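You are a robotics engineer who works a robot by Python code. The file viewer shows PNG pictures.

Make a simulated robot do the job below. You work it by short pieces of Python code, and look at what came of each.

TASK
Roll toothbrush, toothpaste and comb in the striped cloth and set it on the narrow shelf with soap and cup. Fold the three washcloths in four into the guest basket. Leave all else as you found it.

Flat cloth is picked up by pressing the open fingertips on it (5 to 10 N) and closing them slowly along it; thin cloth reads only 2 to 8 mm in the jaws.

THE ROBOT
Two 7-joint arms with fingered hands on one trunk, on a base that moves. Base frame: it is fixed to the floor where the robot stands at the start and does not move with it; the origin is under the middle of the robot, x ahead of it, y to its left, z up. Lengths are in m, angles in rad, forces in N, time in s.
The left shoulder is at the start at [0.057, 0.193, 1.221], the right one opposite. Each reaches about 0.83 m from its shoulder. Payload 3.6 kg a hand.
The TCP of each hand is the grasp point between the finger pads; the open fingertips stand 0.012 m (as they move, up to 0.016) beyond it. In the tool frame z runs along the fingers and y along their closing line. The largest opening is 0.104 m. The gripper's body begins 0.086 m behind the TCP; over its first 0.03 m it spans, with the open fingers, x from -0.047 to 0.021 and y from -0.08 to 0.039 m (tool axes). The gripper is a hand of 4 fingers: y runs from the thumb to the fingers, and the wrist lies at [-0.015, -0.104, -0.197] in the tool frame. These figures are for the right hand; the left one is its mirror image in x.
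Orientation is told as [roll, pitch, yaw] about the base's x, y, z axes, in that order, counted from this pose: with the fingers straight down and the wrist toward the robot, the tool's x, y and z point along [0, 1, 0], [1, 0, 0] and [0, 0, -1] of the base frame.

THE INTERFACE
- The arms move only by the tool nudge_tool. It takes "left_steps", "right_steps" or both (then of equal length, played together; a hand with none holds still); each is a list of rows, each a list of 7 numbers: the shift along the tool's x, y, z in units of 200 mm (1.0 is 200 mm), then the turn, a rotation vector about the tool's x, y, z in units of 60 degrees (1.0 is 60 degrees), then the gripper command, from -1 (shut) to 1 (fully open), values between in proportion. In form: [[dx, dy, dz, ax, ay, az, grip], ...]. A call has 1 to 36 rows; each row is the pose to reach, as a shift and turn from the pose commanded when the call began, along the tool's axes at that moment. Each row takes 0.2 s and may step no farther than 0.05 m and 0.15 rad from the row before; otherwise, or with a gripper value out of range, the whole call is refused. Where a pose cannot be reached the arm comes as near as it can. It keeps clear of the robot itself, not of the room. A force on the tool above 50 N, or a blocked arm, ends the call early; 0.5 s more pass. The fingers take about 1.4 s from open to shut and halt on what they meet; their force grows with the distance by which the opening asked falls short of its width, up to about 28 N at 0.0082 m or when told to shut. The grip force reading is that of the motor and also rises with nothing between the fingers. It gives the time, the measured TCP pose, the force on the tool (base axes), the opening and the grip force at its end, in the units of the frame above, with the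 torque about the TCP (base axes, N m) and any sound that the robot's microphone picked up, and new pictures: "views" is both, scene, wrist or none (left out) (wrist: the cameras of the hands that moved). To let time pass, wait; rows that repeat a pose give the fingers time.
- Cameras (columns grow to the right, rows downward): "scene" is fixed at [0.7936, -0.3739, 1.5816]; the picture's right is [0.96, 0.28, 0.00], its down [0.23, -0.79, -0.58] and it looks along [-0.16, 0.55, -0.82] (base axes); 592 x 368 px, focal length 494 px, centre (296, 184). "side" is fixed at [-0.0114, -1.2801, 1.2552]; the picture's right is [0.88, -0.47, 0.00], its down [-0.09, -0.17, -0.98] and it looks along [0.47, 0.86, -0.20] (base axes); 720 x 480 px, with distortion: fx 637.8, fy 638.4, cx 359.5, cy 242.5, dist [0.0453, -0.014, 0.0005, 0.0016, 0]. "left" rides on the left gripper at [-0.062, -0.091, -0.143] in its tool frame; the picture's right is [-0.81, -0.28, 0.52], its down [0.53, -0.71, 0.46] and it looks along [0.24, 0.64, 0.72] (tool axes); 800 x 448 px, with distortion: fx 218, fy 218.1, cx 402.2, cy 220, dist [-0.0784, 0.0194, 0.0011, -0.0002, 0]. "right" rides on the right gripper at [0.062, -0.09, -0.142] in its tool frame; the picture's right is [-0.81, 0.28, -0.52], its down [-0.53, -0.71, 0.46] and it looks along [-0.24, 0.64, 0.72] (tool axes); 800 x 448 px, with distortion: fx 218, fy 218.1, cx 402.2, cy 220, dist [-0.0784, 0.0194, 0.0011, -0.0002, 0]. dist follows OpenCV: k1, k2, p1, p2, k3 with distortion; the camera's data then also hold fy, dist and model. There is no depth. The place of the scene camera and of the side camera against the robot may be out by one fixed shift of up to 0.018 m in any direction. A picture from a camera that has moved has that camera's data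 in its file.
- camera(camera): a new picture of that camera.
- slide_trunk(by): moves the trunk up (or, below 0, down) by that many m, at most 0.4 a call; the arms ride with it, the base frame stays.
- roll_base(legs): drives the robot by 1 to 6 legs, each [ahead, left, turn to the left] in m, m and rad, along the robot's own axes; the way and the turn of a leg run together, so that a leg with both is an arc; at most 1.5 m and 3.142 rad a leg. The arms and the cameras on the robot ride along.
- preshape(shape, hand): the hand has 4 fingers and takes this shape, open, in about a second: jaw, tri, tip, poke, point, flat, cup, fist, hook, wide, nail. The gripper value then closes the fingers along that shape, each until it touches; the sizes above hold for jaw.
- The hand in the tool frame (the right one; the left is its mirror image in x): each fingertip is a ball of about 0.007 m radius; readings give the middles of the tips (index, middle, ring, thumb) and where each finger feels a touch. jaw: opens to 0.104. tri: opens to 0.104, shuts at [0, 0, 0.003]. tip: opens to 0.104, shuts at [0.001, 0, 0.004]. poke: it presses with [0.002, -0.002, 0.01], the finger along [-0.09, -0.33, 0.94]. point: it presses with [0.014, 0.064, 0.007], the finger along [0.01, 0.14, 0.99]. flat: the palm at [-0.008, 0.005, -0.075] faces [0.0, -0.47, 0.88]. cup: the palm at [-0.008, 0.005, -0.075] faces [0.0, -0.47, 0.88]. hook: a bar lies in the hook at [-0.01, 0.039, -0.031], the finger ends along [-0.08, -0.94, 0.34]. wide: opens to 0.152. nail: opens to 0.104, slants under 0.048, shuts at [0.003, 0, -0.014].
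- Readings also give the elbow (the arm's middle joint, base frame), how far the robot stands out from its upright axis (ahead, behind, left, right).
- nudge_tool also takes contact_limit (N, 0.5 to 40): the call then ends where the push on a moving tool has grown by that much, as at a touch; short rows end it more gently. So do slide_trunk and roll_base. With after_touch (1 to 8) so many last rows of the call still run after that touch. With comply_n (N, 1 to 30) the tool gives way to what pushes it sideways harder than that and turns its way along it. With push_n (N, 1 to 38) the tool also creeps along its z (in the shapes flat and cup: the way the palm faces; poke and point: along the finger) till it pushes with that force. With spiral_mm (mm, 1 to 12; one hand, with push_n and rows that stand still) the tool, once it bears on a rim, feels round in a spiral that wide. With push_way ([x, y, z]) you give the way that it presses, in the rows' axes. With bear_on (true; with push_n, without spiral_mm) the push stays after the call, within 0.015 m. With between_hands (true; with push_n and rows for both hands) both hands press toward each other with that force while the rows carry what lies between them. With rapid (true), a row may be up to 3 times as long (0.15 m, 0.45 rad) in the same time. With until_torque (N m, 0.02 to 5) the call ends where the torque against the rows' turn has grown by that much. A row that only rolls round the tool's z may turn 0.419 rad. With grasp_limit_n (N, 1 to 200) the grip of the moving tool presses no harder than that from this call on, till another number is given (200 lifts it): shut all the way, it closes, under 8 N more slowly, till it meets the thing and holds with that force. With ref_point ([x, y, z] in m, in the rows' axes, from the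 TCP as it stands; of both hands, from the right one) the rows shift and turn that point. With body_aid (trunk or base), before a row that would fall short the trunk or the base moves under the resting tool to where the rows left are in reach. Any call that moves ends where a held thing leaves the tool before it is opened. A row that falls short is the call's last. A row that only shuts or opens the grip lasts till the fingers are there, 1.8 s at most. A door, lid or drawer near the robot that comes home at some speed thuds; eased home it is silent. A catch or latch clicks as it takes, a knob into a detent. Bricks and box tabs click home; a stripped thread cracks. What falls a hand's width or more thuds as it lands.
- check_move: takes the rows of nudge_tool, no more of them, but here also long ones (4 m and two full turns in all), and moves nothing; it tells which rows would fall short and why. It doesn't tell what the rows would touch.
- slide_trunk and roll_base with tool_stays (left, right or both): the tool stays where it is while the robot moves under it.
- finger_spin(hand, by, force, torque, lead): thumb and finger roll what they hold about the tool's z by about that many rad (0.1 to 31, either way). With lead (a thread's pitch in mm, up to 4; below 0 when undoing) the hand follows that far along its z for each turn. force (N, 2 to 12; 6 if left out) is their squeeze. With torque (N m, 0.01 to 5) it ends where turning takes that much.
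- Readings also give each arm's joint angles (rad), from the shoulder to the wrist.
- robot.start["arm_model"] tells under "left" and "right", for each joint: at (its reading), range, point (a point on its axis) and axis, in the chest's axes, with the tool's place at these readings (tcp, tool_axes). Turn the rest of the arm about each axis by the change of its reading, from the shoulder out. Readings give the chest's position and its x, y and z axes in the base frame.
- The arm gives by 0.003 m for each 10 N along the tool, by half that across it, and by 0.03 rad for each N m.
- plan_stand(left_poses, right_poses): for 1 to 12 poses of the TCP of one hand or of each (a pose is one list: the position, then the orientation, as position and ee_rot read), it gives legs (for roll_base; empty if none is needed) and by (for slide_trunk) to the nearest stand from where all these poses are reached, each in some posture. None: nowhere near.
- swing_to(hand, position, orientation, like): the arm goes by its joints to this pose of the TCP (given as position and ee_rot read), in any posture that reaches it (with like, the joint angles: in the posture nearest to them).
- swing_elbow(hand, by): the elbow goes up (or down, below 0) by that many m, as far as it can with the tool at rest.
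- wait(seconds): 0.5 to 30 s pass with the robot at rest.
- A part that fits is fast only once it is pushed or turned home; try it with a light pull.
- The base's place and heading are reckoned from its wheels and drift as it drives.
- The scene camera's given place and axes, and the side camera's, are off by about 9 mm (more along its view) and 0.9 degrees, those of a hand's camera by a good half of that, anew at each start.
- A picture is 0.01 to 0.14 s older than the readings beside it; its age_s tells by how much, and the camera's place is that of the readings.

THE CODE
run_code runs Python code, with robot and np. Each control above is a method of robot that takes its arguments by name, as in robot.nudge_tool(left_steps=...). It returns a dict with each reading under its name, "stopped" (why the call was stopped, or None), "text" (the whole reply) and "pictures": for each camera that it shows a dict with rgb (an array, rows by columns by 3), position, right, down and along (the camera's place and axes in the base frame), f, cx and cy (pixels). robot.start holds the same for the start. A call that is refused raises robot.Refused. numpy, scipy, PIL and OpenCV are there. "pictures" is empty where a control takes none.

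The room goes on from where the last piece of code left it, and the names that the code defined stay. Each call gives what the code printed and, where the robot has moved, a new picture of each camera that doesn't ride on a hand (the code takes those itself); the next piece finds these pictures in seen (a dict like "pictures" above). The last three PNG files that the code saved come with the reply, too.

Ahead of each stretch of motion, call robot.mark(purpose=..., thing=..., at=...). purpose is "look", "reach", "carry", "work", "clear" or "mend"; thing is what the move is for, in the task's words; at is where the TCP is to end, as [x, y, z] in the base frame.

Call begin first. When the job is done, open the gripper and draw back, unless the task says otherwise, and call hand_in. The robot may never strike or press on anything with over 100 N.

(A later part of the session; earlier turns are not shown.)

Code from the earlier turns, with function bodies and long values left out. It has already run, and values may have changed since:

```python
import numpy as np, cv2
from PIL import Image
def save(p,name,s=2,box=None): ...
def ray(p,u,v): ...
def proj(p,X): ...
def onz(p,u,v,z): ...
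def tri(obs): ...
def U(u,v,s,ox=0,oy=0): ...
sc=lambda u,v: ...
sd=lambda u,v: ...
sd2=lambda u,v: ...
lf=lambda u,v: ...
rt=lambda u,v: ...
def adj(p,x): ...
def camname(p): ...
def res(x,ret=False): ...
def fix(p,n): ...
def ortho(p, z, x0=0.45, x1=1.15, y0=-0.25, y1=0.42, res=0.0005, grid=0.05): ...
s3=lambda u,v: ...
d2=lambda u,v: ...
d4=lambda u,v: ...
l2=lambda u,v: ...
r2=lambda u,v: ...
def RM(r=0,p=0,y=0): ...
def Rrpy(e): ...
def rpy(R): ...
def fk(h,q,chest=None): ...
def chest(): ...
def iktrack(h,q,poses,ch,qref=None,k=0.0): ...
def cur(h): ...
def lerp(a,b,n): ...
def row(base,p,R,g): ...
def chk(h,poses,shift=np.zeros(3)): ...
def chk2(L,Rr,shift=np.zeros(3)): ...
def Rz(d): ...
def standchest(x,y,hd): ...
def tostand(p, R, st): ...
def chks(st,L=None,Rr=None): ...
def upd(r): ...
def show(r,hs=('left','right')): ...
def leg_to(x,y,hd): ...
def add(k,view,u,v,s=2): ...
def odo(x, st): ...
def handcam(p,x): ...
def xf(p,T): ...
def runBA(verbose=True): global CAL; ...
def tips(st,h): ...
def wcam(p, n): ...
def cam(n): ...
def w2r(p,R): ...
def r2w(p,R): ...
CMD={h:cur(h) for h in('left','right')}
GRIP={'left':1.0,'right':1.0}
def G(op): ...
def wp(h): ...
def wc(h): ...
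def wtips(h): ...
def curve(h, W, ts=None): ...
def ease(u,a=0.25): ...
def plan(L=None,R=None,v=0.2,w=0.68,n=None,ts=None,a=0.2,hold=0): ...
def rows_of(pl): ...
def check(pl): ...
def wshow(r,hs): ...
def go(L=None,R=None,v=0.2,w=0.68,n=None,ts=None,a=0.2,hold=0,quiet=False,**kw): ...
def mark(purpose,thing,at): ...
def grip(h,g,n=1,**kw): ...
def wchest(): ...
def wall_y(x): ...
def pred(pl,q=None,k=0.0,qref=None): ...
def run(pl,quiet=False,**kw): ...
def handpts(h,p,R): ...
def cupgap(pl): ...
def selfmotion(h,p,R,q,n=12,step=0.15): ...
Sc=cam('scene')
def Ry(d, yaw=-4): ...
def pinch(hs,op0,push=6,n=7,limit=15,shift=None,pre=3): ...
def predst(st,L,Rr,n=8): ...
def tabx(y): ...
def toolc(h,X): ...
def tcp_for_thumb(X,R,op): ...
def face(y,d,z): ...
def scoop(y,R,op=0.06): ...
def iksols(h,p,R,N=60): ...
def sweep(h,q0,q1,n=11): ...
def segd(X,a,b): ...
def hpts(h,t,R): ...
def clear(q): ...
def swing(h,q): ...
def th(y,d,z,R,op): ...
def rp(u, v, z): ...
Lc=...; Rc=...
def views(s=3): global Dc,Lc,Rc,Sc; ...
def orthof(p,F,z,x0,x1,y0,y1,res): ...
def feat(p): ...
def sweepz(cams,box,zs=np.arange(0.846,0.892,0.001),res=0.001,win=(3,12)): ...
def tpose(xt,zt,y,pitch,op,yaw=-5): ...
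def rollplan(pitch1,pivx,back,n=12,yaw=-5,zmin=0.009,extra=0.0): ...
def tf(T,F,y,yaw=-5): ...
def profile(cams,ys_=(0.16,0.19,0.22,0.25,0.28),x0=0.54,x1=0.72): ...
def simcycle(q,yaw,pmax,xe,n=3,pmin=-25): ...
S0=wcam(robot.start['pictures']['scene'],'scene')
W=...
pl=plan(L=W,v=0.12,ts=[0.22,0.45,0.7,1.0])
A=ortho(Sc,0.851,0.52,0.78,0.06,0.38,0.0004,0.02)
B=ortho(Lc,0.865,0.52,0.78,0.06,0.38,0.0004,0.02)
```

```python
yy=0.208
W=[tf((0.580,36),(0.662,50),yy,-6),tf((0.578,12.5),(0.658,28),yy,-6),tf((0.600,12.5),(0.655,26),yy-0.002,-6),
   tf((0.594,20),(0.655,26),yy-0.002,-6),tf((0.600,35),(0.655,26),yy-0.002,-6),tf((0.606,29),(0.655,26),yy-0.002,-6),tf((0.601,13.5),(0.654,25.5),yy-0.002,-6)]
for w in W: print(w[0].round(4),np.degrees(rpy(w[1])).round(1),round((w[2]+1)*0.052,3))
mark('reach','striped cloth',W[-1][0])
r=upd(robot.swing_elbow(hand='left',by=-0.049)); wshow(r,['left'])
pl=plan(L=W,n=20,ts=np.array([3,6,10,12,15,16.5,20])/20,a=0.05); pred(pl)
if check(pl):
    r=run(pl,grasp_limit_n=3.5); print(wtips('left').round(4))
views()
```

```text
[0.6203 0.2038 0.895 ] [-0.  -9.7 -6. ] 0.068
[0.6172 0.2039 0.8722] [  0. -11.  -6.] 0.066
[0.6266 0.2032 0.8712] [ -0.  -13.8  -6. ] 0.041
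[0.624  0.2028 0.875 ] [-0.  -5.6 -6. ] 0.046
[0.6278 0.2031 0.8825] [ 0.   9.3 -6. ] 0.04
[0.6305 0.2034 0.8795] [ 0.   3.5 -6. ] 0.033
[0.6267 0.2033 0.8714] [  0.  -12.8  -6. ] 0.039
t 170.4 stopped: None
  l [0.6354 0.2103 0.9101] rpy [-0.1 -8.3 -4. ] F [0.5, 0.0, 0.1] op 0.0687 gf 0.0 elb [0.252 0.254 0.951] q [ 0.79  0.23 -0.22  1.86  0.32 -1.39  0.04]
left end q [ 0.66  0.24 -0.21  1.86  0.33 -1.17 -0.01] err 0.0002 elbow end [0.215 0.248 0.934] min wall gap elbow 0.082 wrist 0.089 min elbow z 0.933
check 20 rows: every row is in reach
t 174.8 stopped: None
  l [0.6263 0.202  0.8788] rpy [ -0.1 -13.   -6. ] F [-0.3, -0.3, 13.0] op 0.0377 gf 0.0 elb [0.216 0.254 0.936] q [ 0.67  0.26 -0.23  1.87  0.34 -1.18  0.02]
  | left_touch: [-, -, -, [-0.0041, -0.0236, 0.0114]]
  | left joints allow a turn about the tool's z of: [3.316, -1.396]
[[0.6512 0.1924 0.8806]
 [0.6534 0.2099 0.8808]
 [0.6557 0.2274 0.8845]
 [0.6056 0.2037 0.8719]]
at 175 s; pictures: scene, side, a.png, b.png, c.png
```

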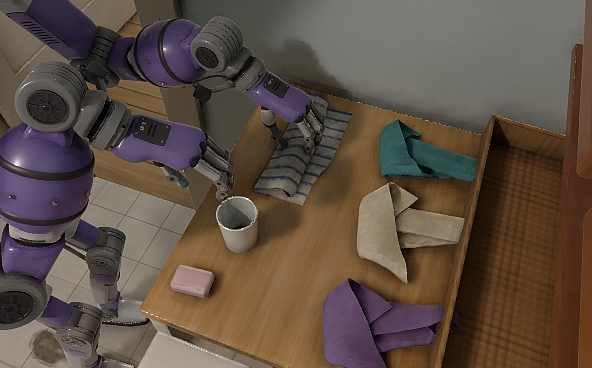

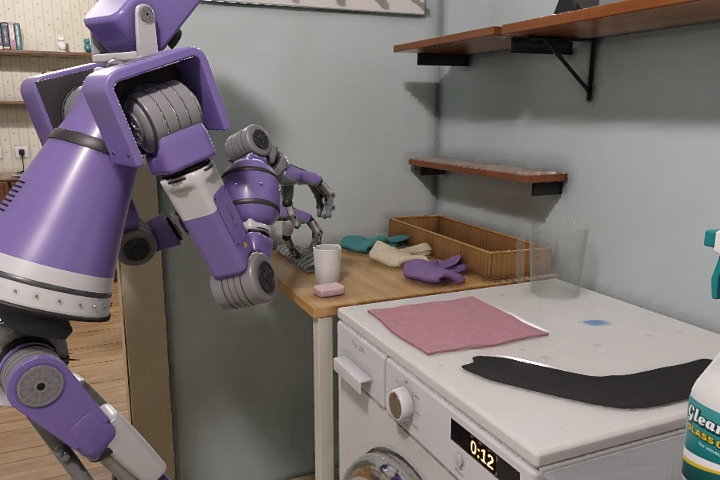

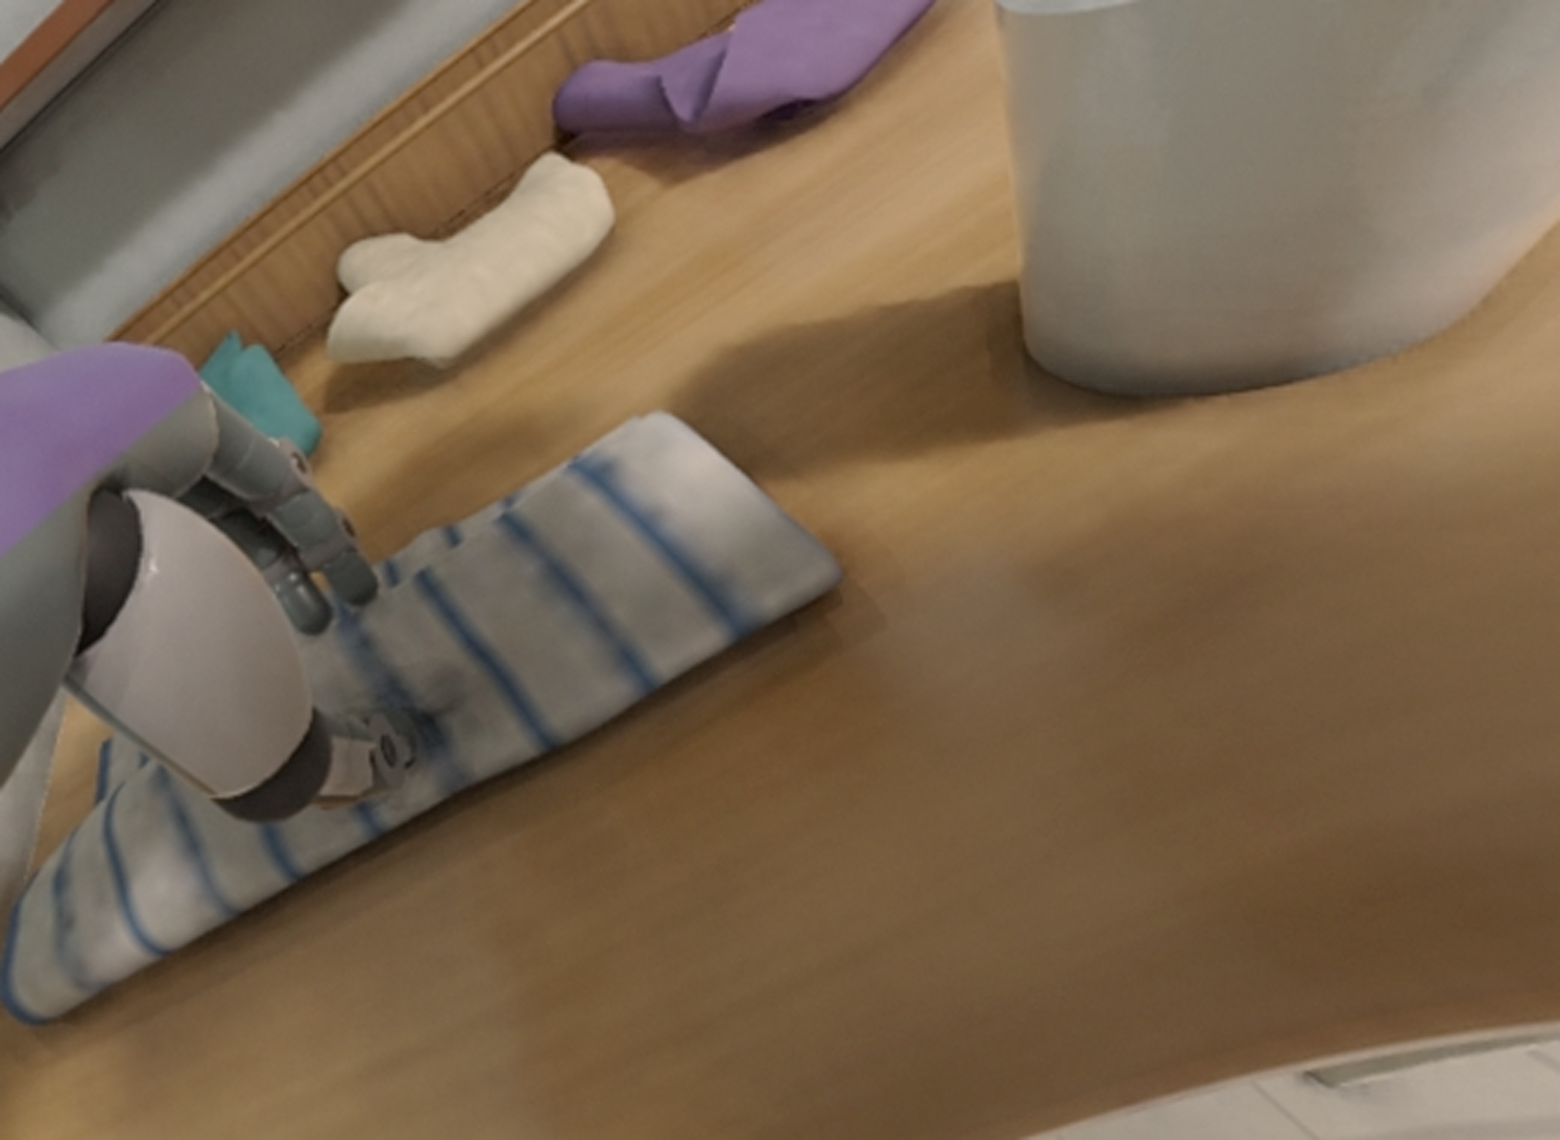

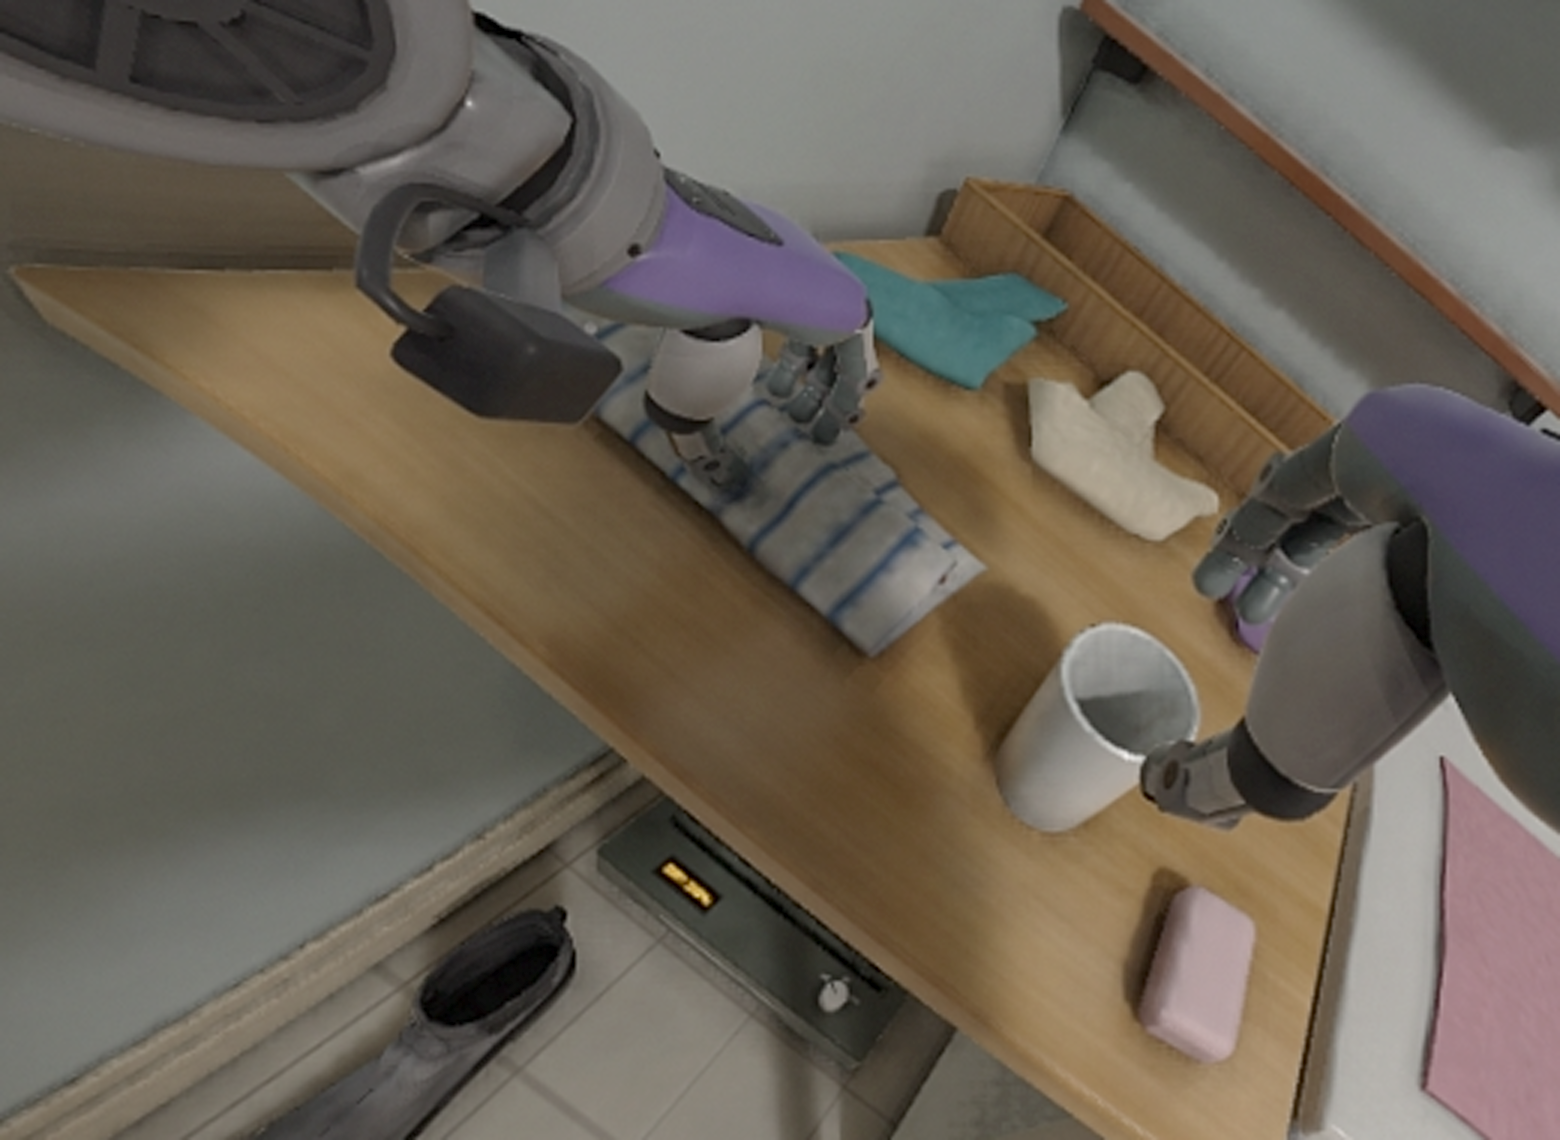

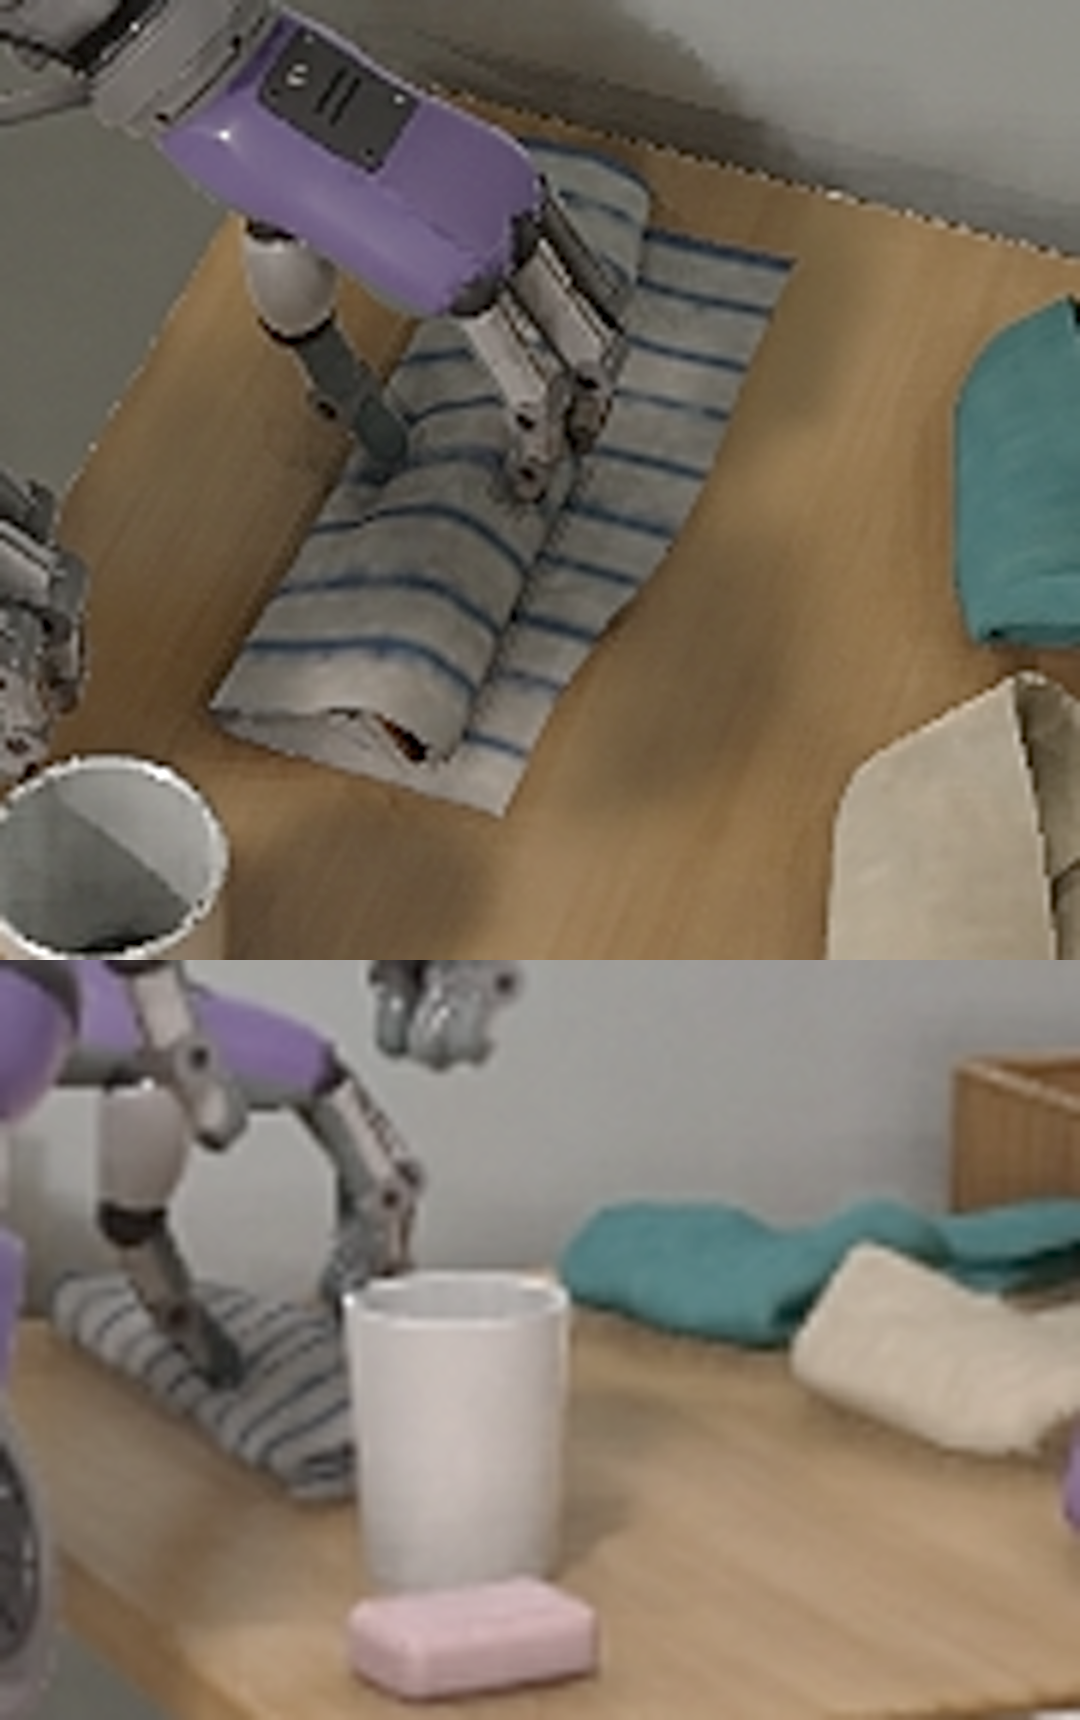

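```python
yy=0.206
CMD['left']=(cur('left')[0],CMD['left'][1])
W=[tf((0.600,24.5),(0.655,29),yy,-6),tf((0.590,20),(0.656,27),yy,-6),tf((0.590,12.5),(0.656,26),yy,-6),tf((0.603,12),(0.655,26),yy,-6)]
pl=plan(L=W,n=9,ts=np.array([2,4,6,9])/9,a=0.05)
p,R,_=tf((0.606,11.5),(0.654,25),yy,-6); pl['left']+=[(p,R,-1)]*3
pred(pl)
if check(pl):
    mark('reach','striped cloth',p)
    r=run(pl,grasp_limit_n=3.5); print(wtips('left').round(4))
views()
```

```text
left end q [ 0.64  0.27 -0.23  1.86  0.34 -1.09  0.  ] err 0.0002 elbow end [0.206 0.253 0.934] min wall gap elbow 0.078 wrist 0.090 min elbow z 0.934
check 12 rows: every row is in reach
t 181.2 stopped: None
  l [0.6273 0.2042 0.8696] rpy [ -0.4 -15.1  -6. ] F [-5.5, -0.7, 16.1] op 0.0439 gf 3.8 elb [0.207 0.252 0.934] q [ 0.64  0.27 -0.23  1.86  0.35 -1.1   0.01]
  | left_mean force: [-6.43, 0.01, 15.71]
  | left_touch: [-, -, -, [-0.004, -0.0312, 0.0108]]
  | right_mean force: [-0.14, 0.2, -0.04]
  | left joints allow a turn about the tool's z of: [3.491, -1.222]
[[0.654  0.1952 0.8736]
 [0.6556 0.2121 0.8736]
 [0.6543 0.2299 0.8761]
 [0.5998 0.2057 0.8608]]
at 181 s; pictures: scene, side, a.png, b.png, c.png
```

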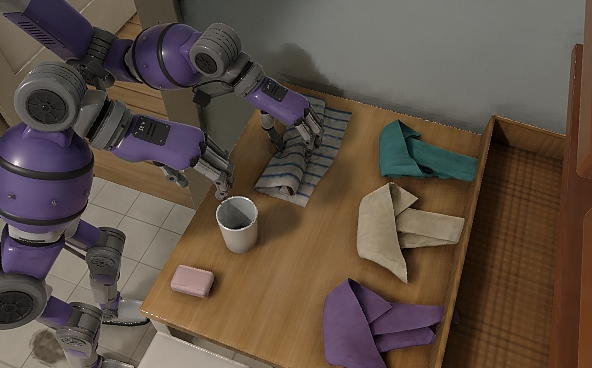

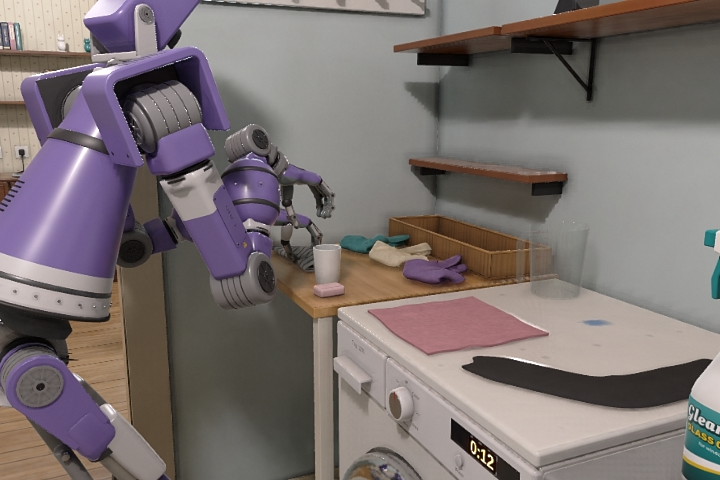

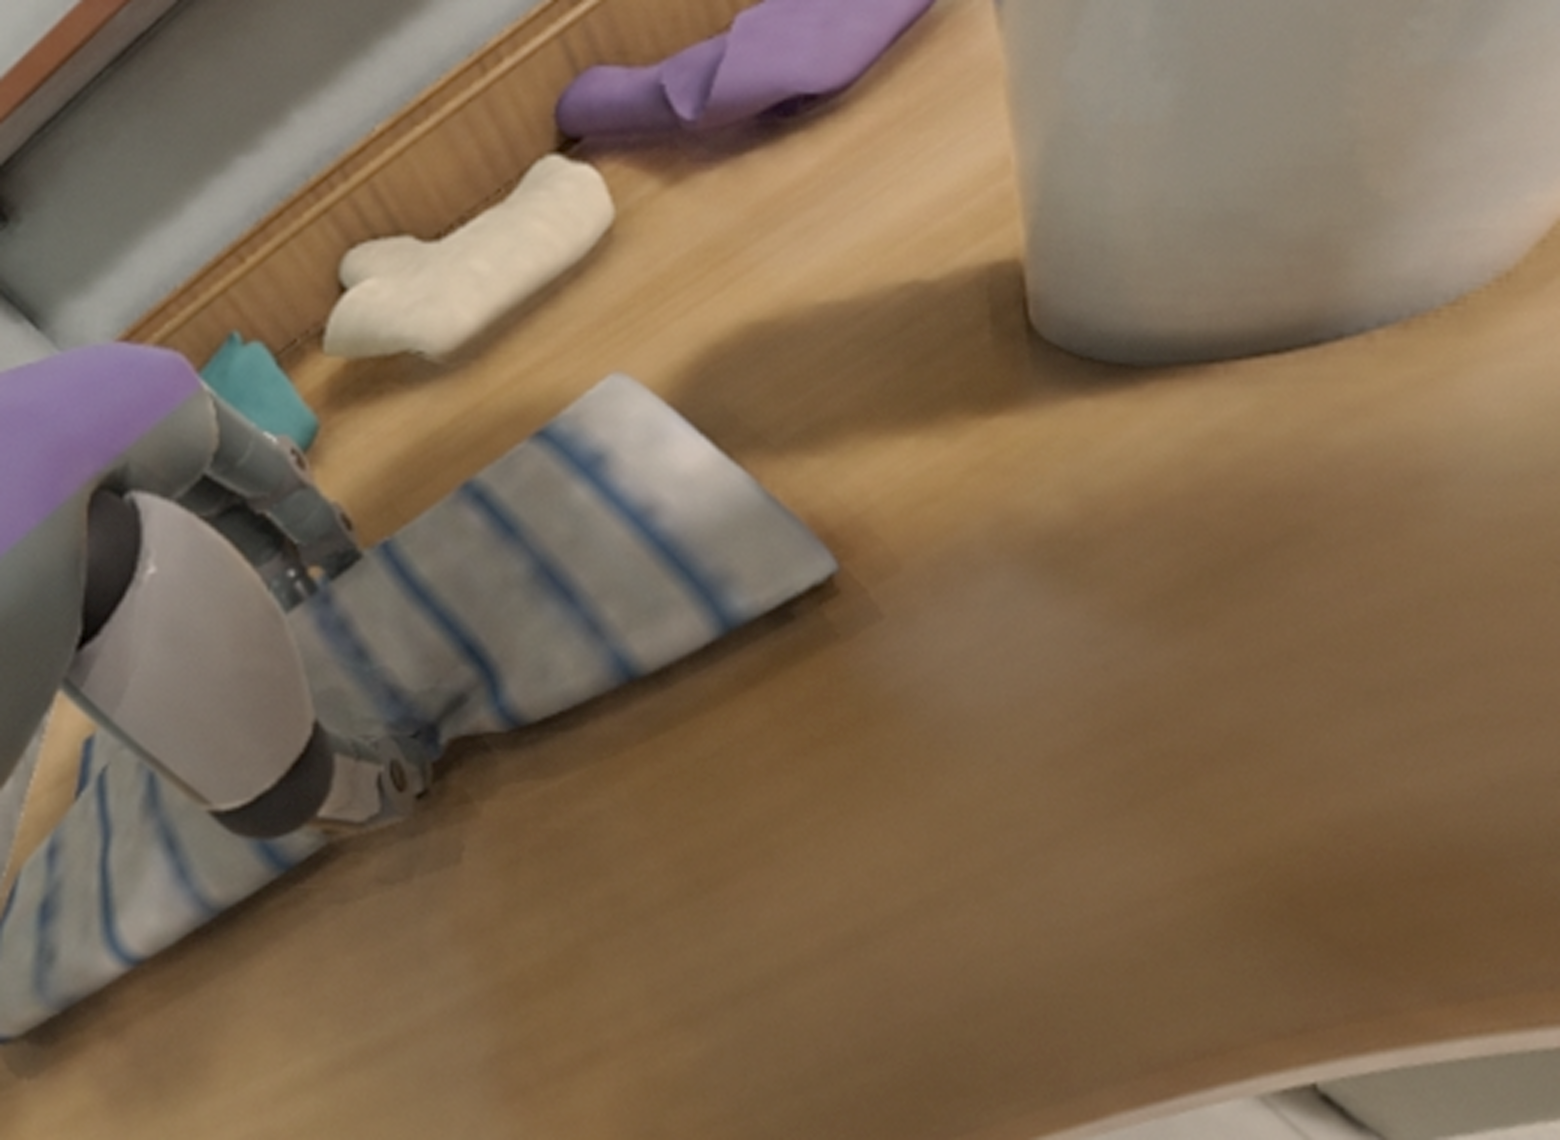

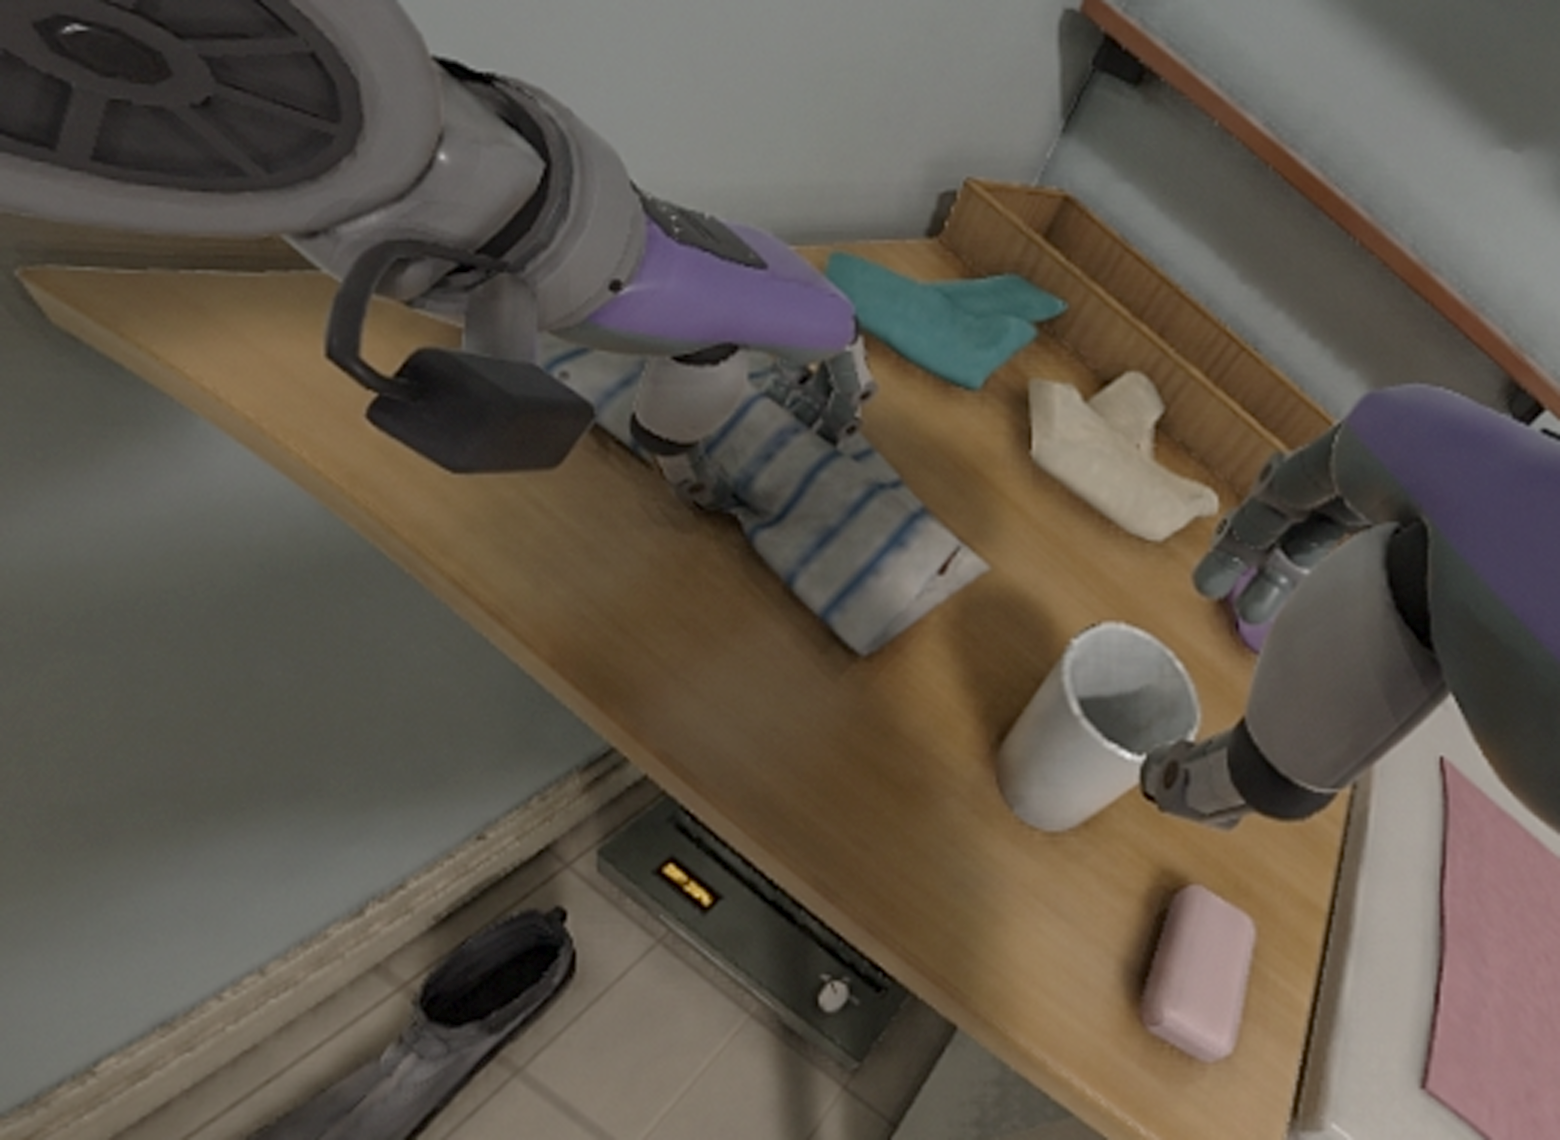

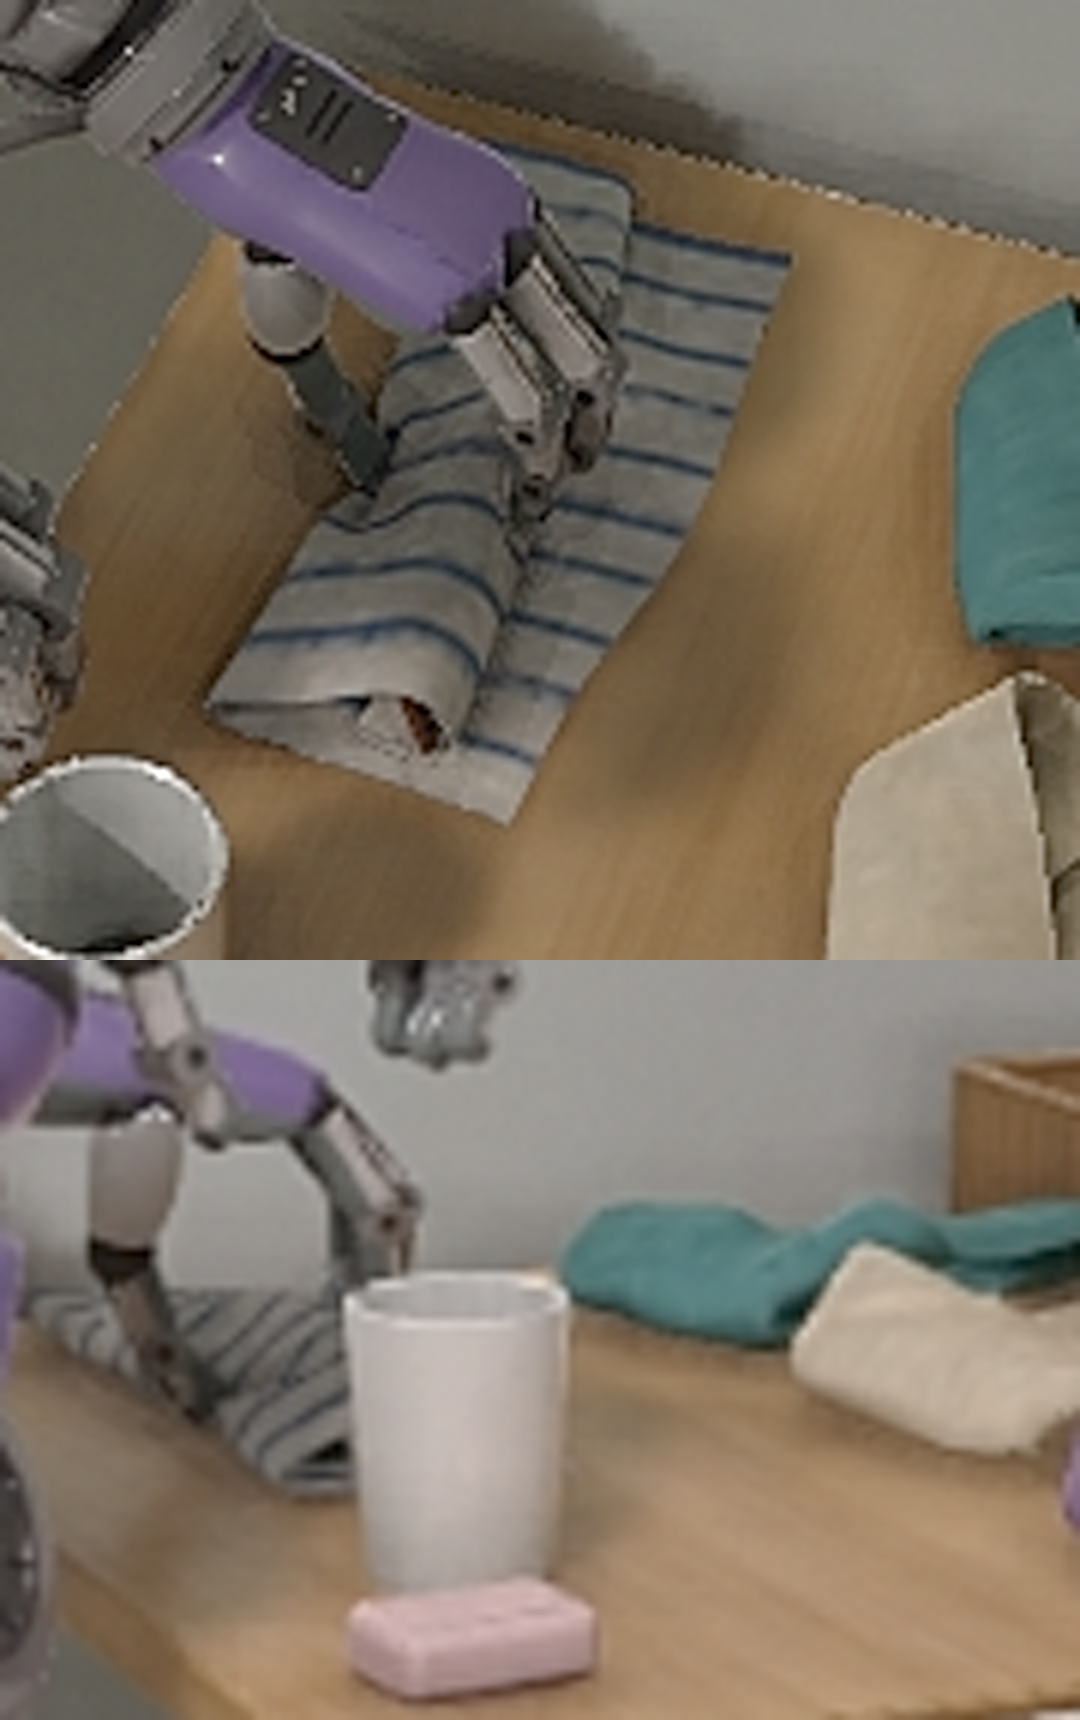

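```python
pc,Rc_=wc('left'); CMD['left']=w2r(pc+np.array([0.0004,0.0013,-0.0074]),Rc_)
p,R=wp('left'); Rg=RM(0,-15,-6)
mark('work','striped cloth',(0.628,0.204,0.88))
r=run({'left':[(np.array([0.629,0.2042,0.8675]),Rg,-1),(np.array([0.630,0.204,0.8700]),Rg,-1),(np.array([0.630,0.204,0.8700]),Rg,-1)]}); print(wtips('left').round(4))
views()
```

```text
t 182.0 stopped: None
  l [0.6294 0.2043 0.871 ] rpy [  0.1 -14.8  -6.2] F [-0.5, -0.1, 2.7] op 0.042 gf 3.4 elb [0.209 0.256 0.934] q [ 0.65  0.27 -0.23  1.86  0.34 -1.11  0.01]
  | left_touch: [-, -, -, [-0.0026, -0.029, 0.0104]]
  | left joints allow a turn about the tool's z of: [3.491, -1.222]
[[0.6561 0.1951 0.8748]
 [0.6577 0.2121 0.8749]
 [0.6561 0.2296 0.8767]
 [0.6009 0.2056 0.8608]]
at 182 s; pictures: scene, side, a.png, b.png, c.png
```

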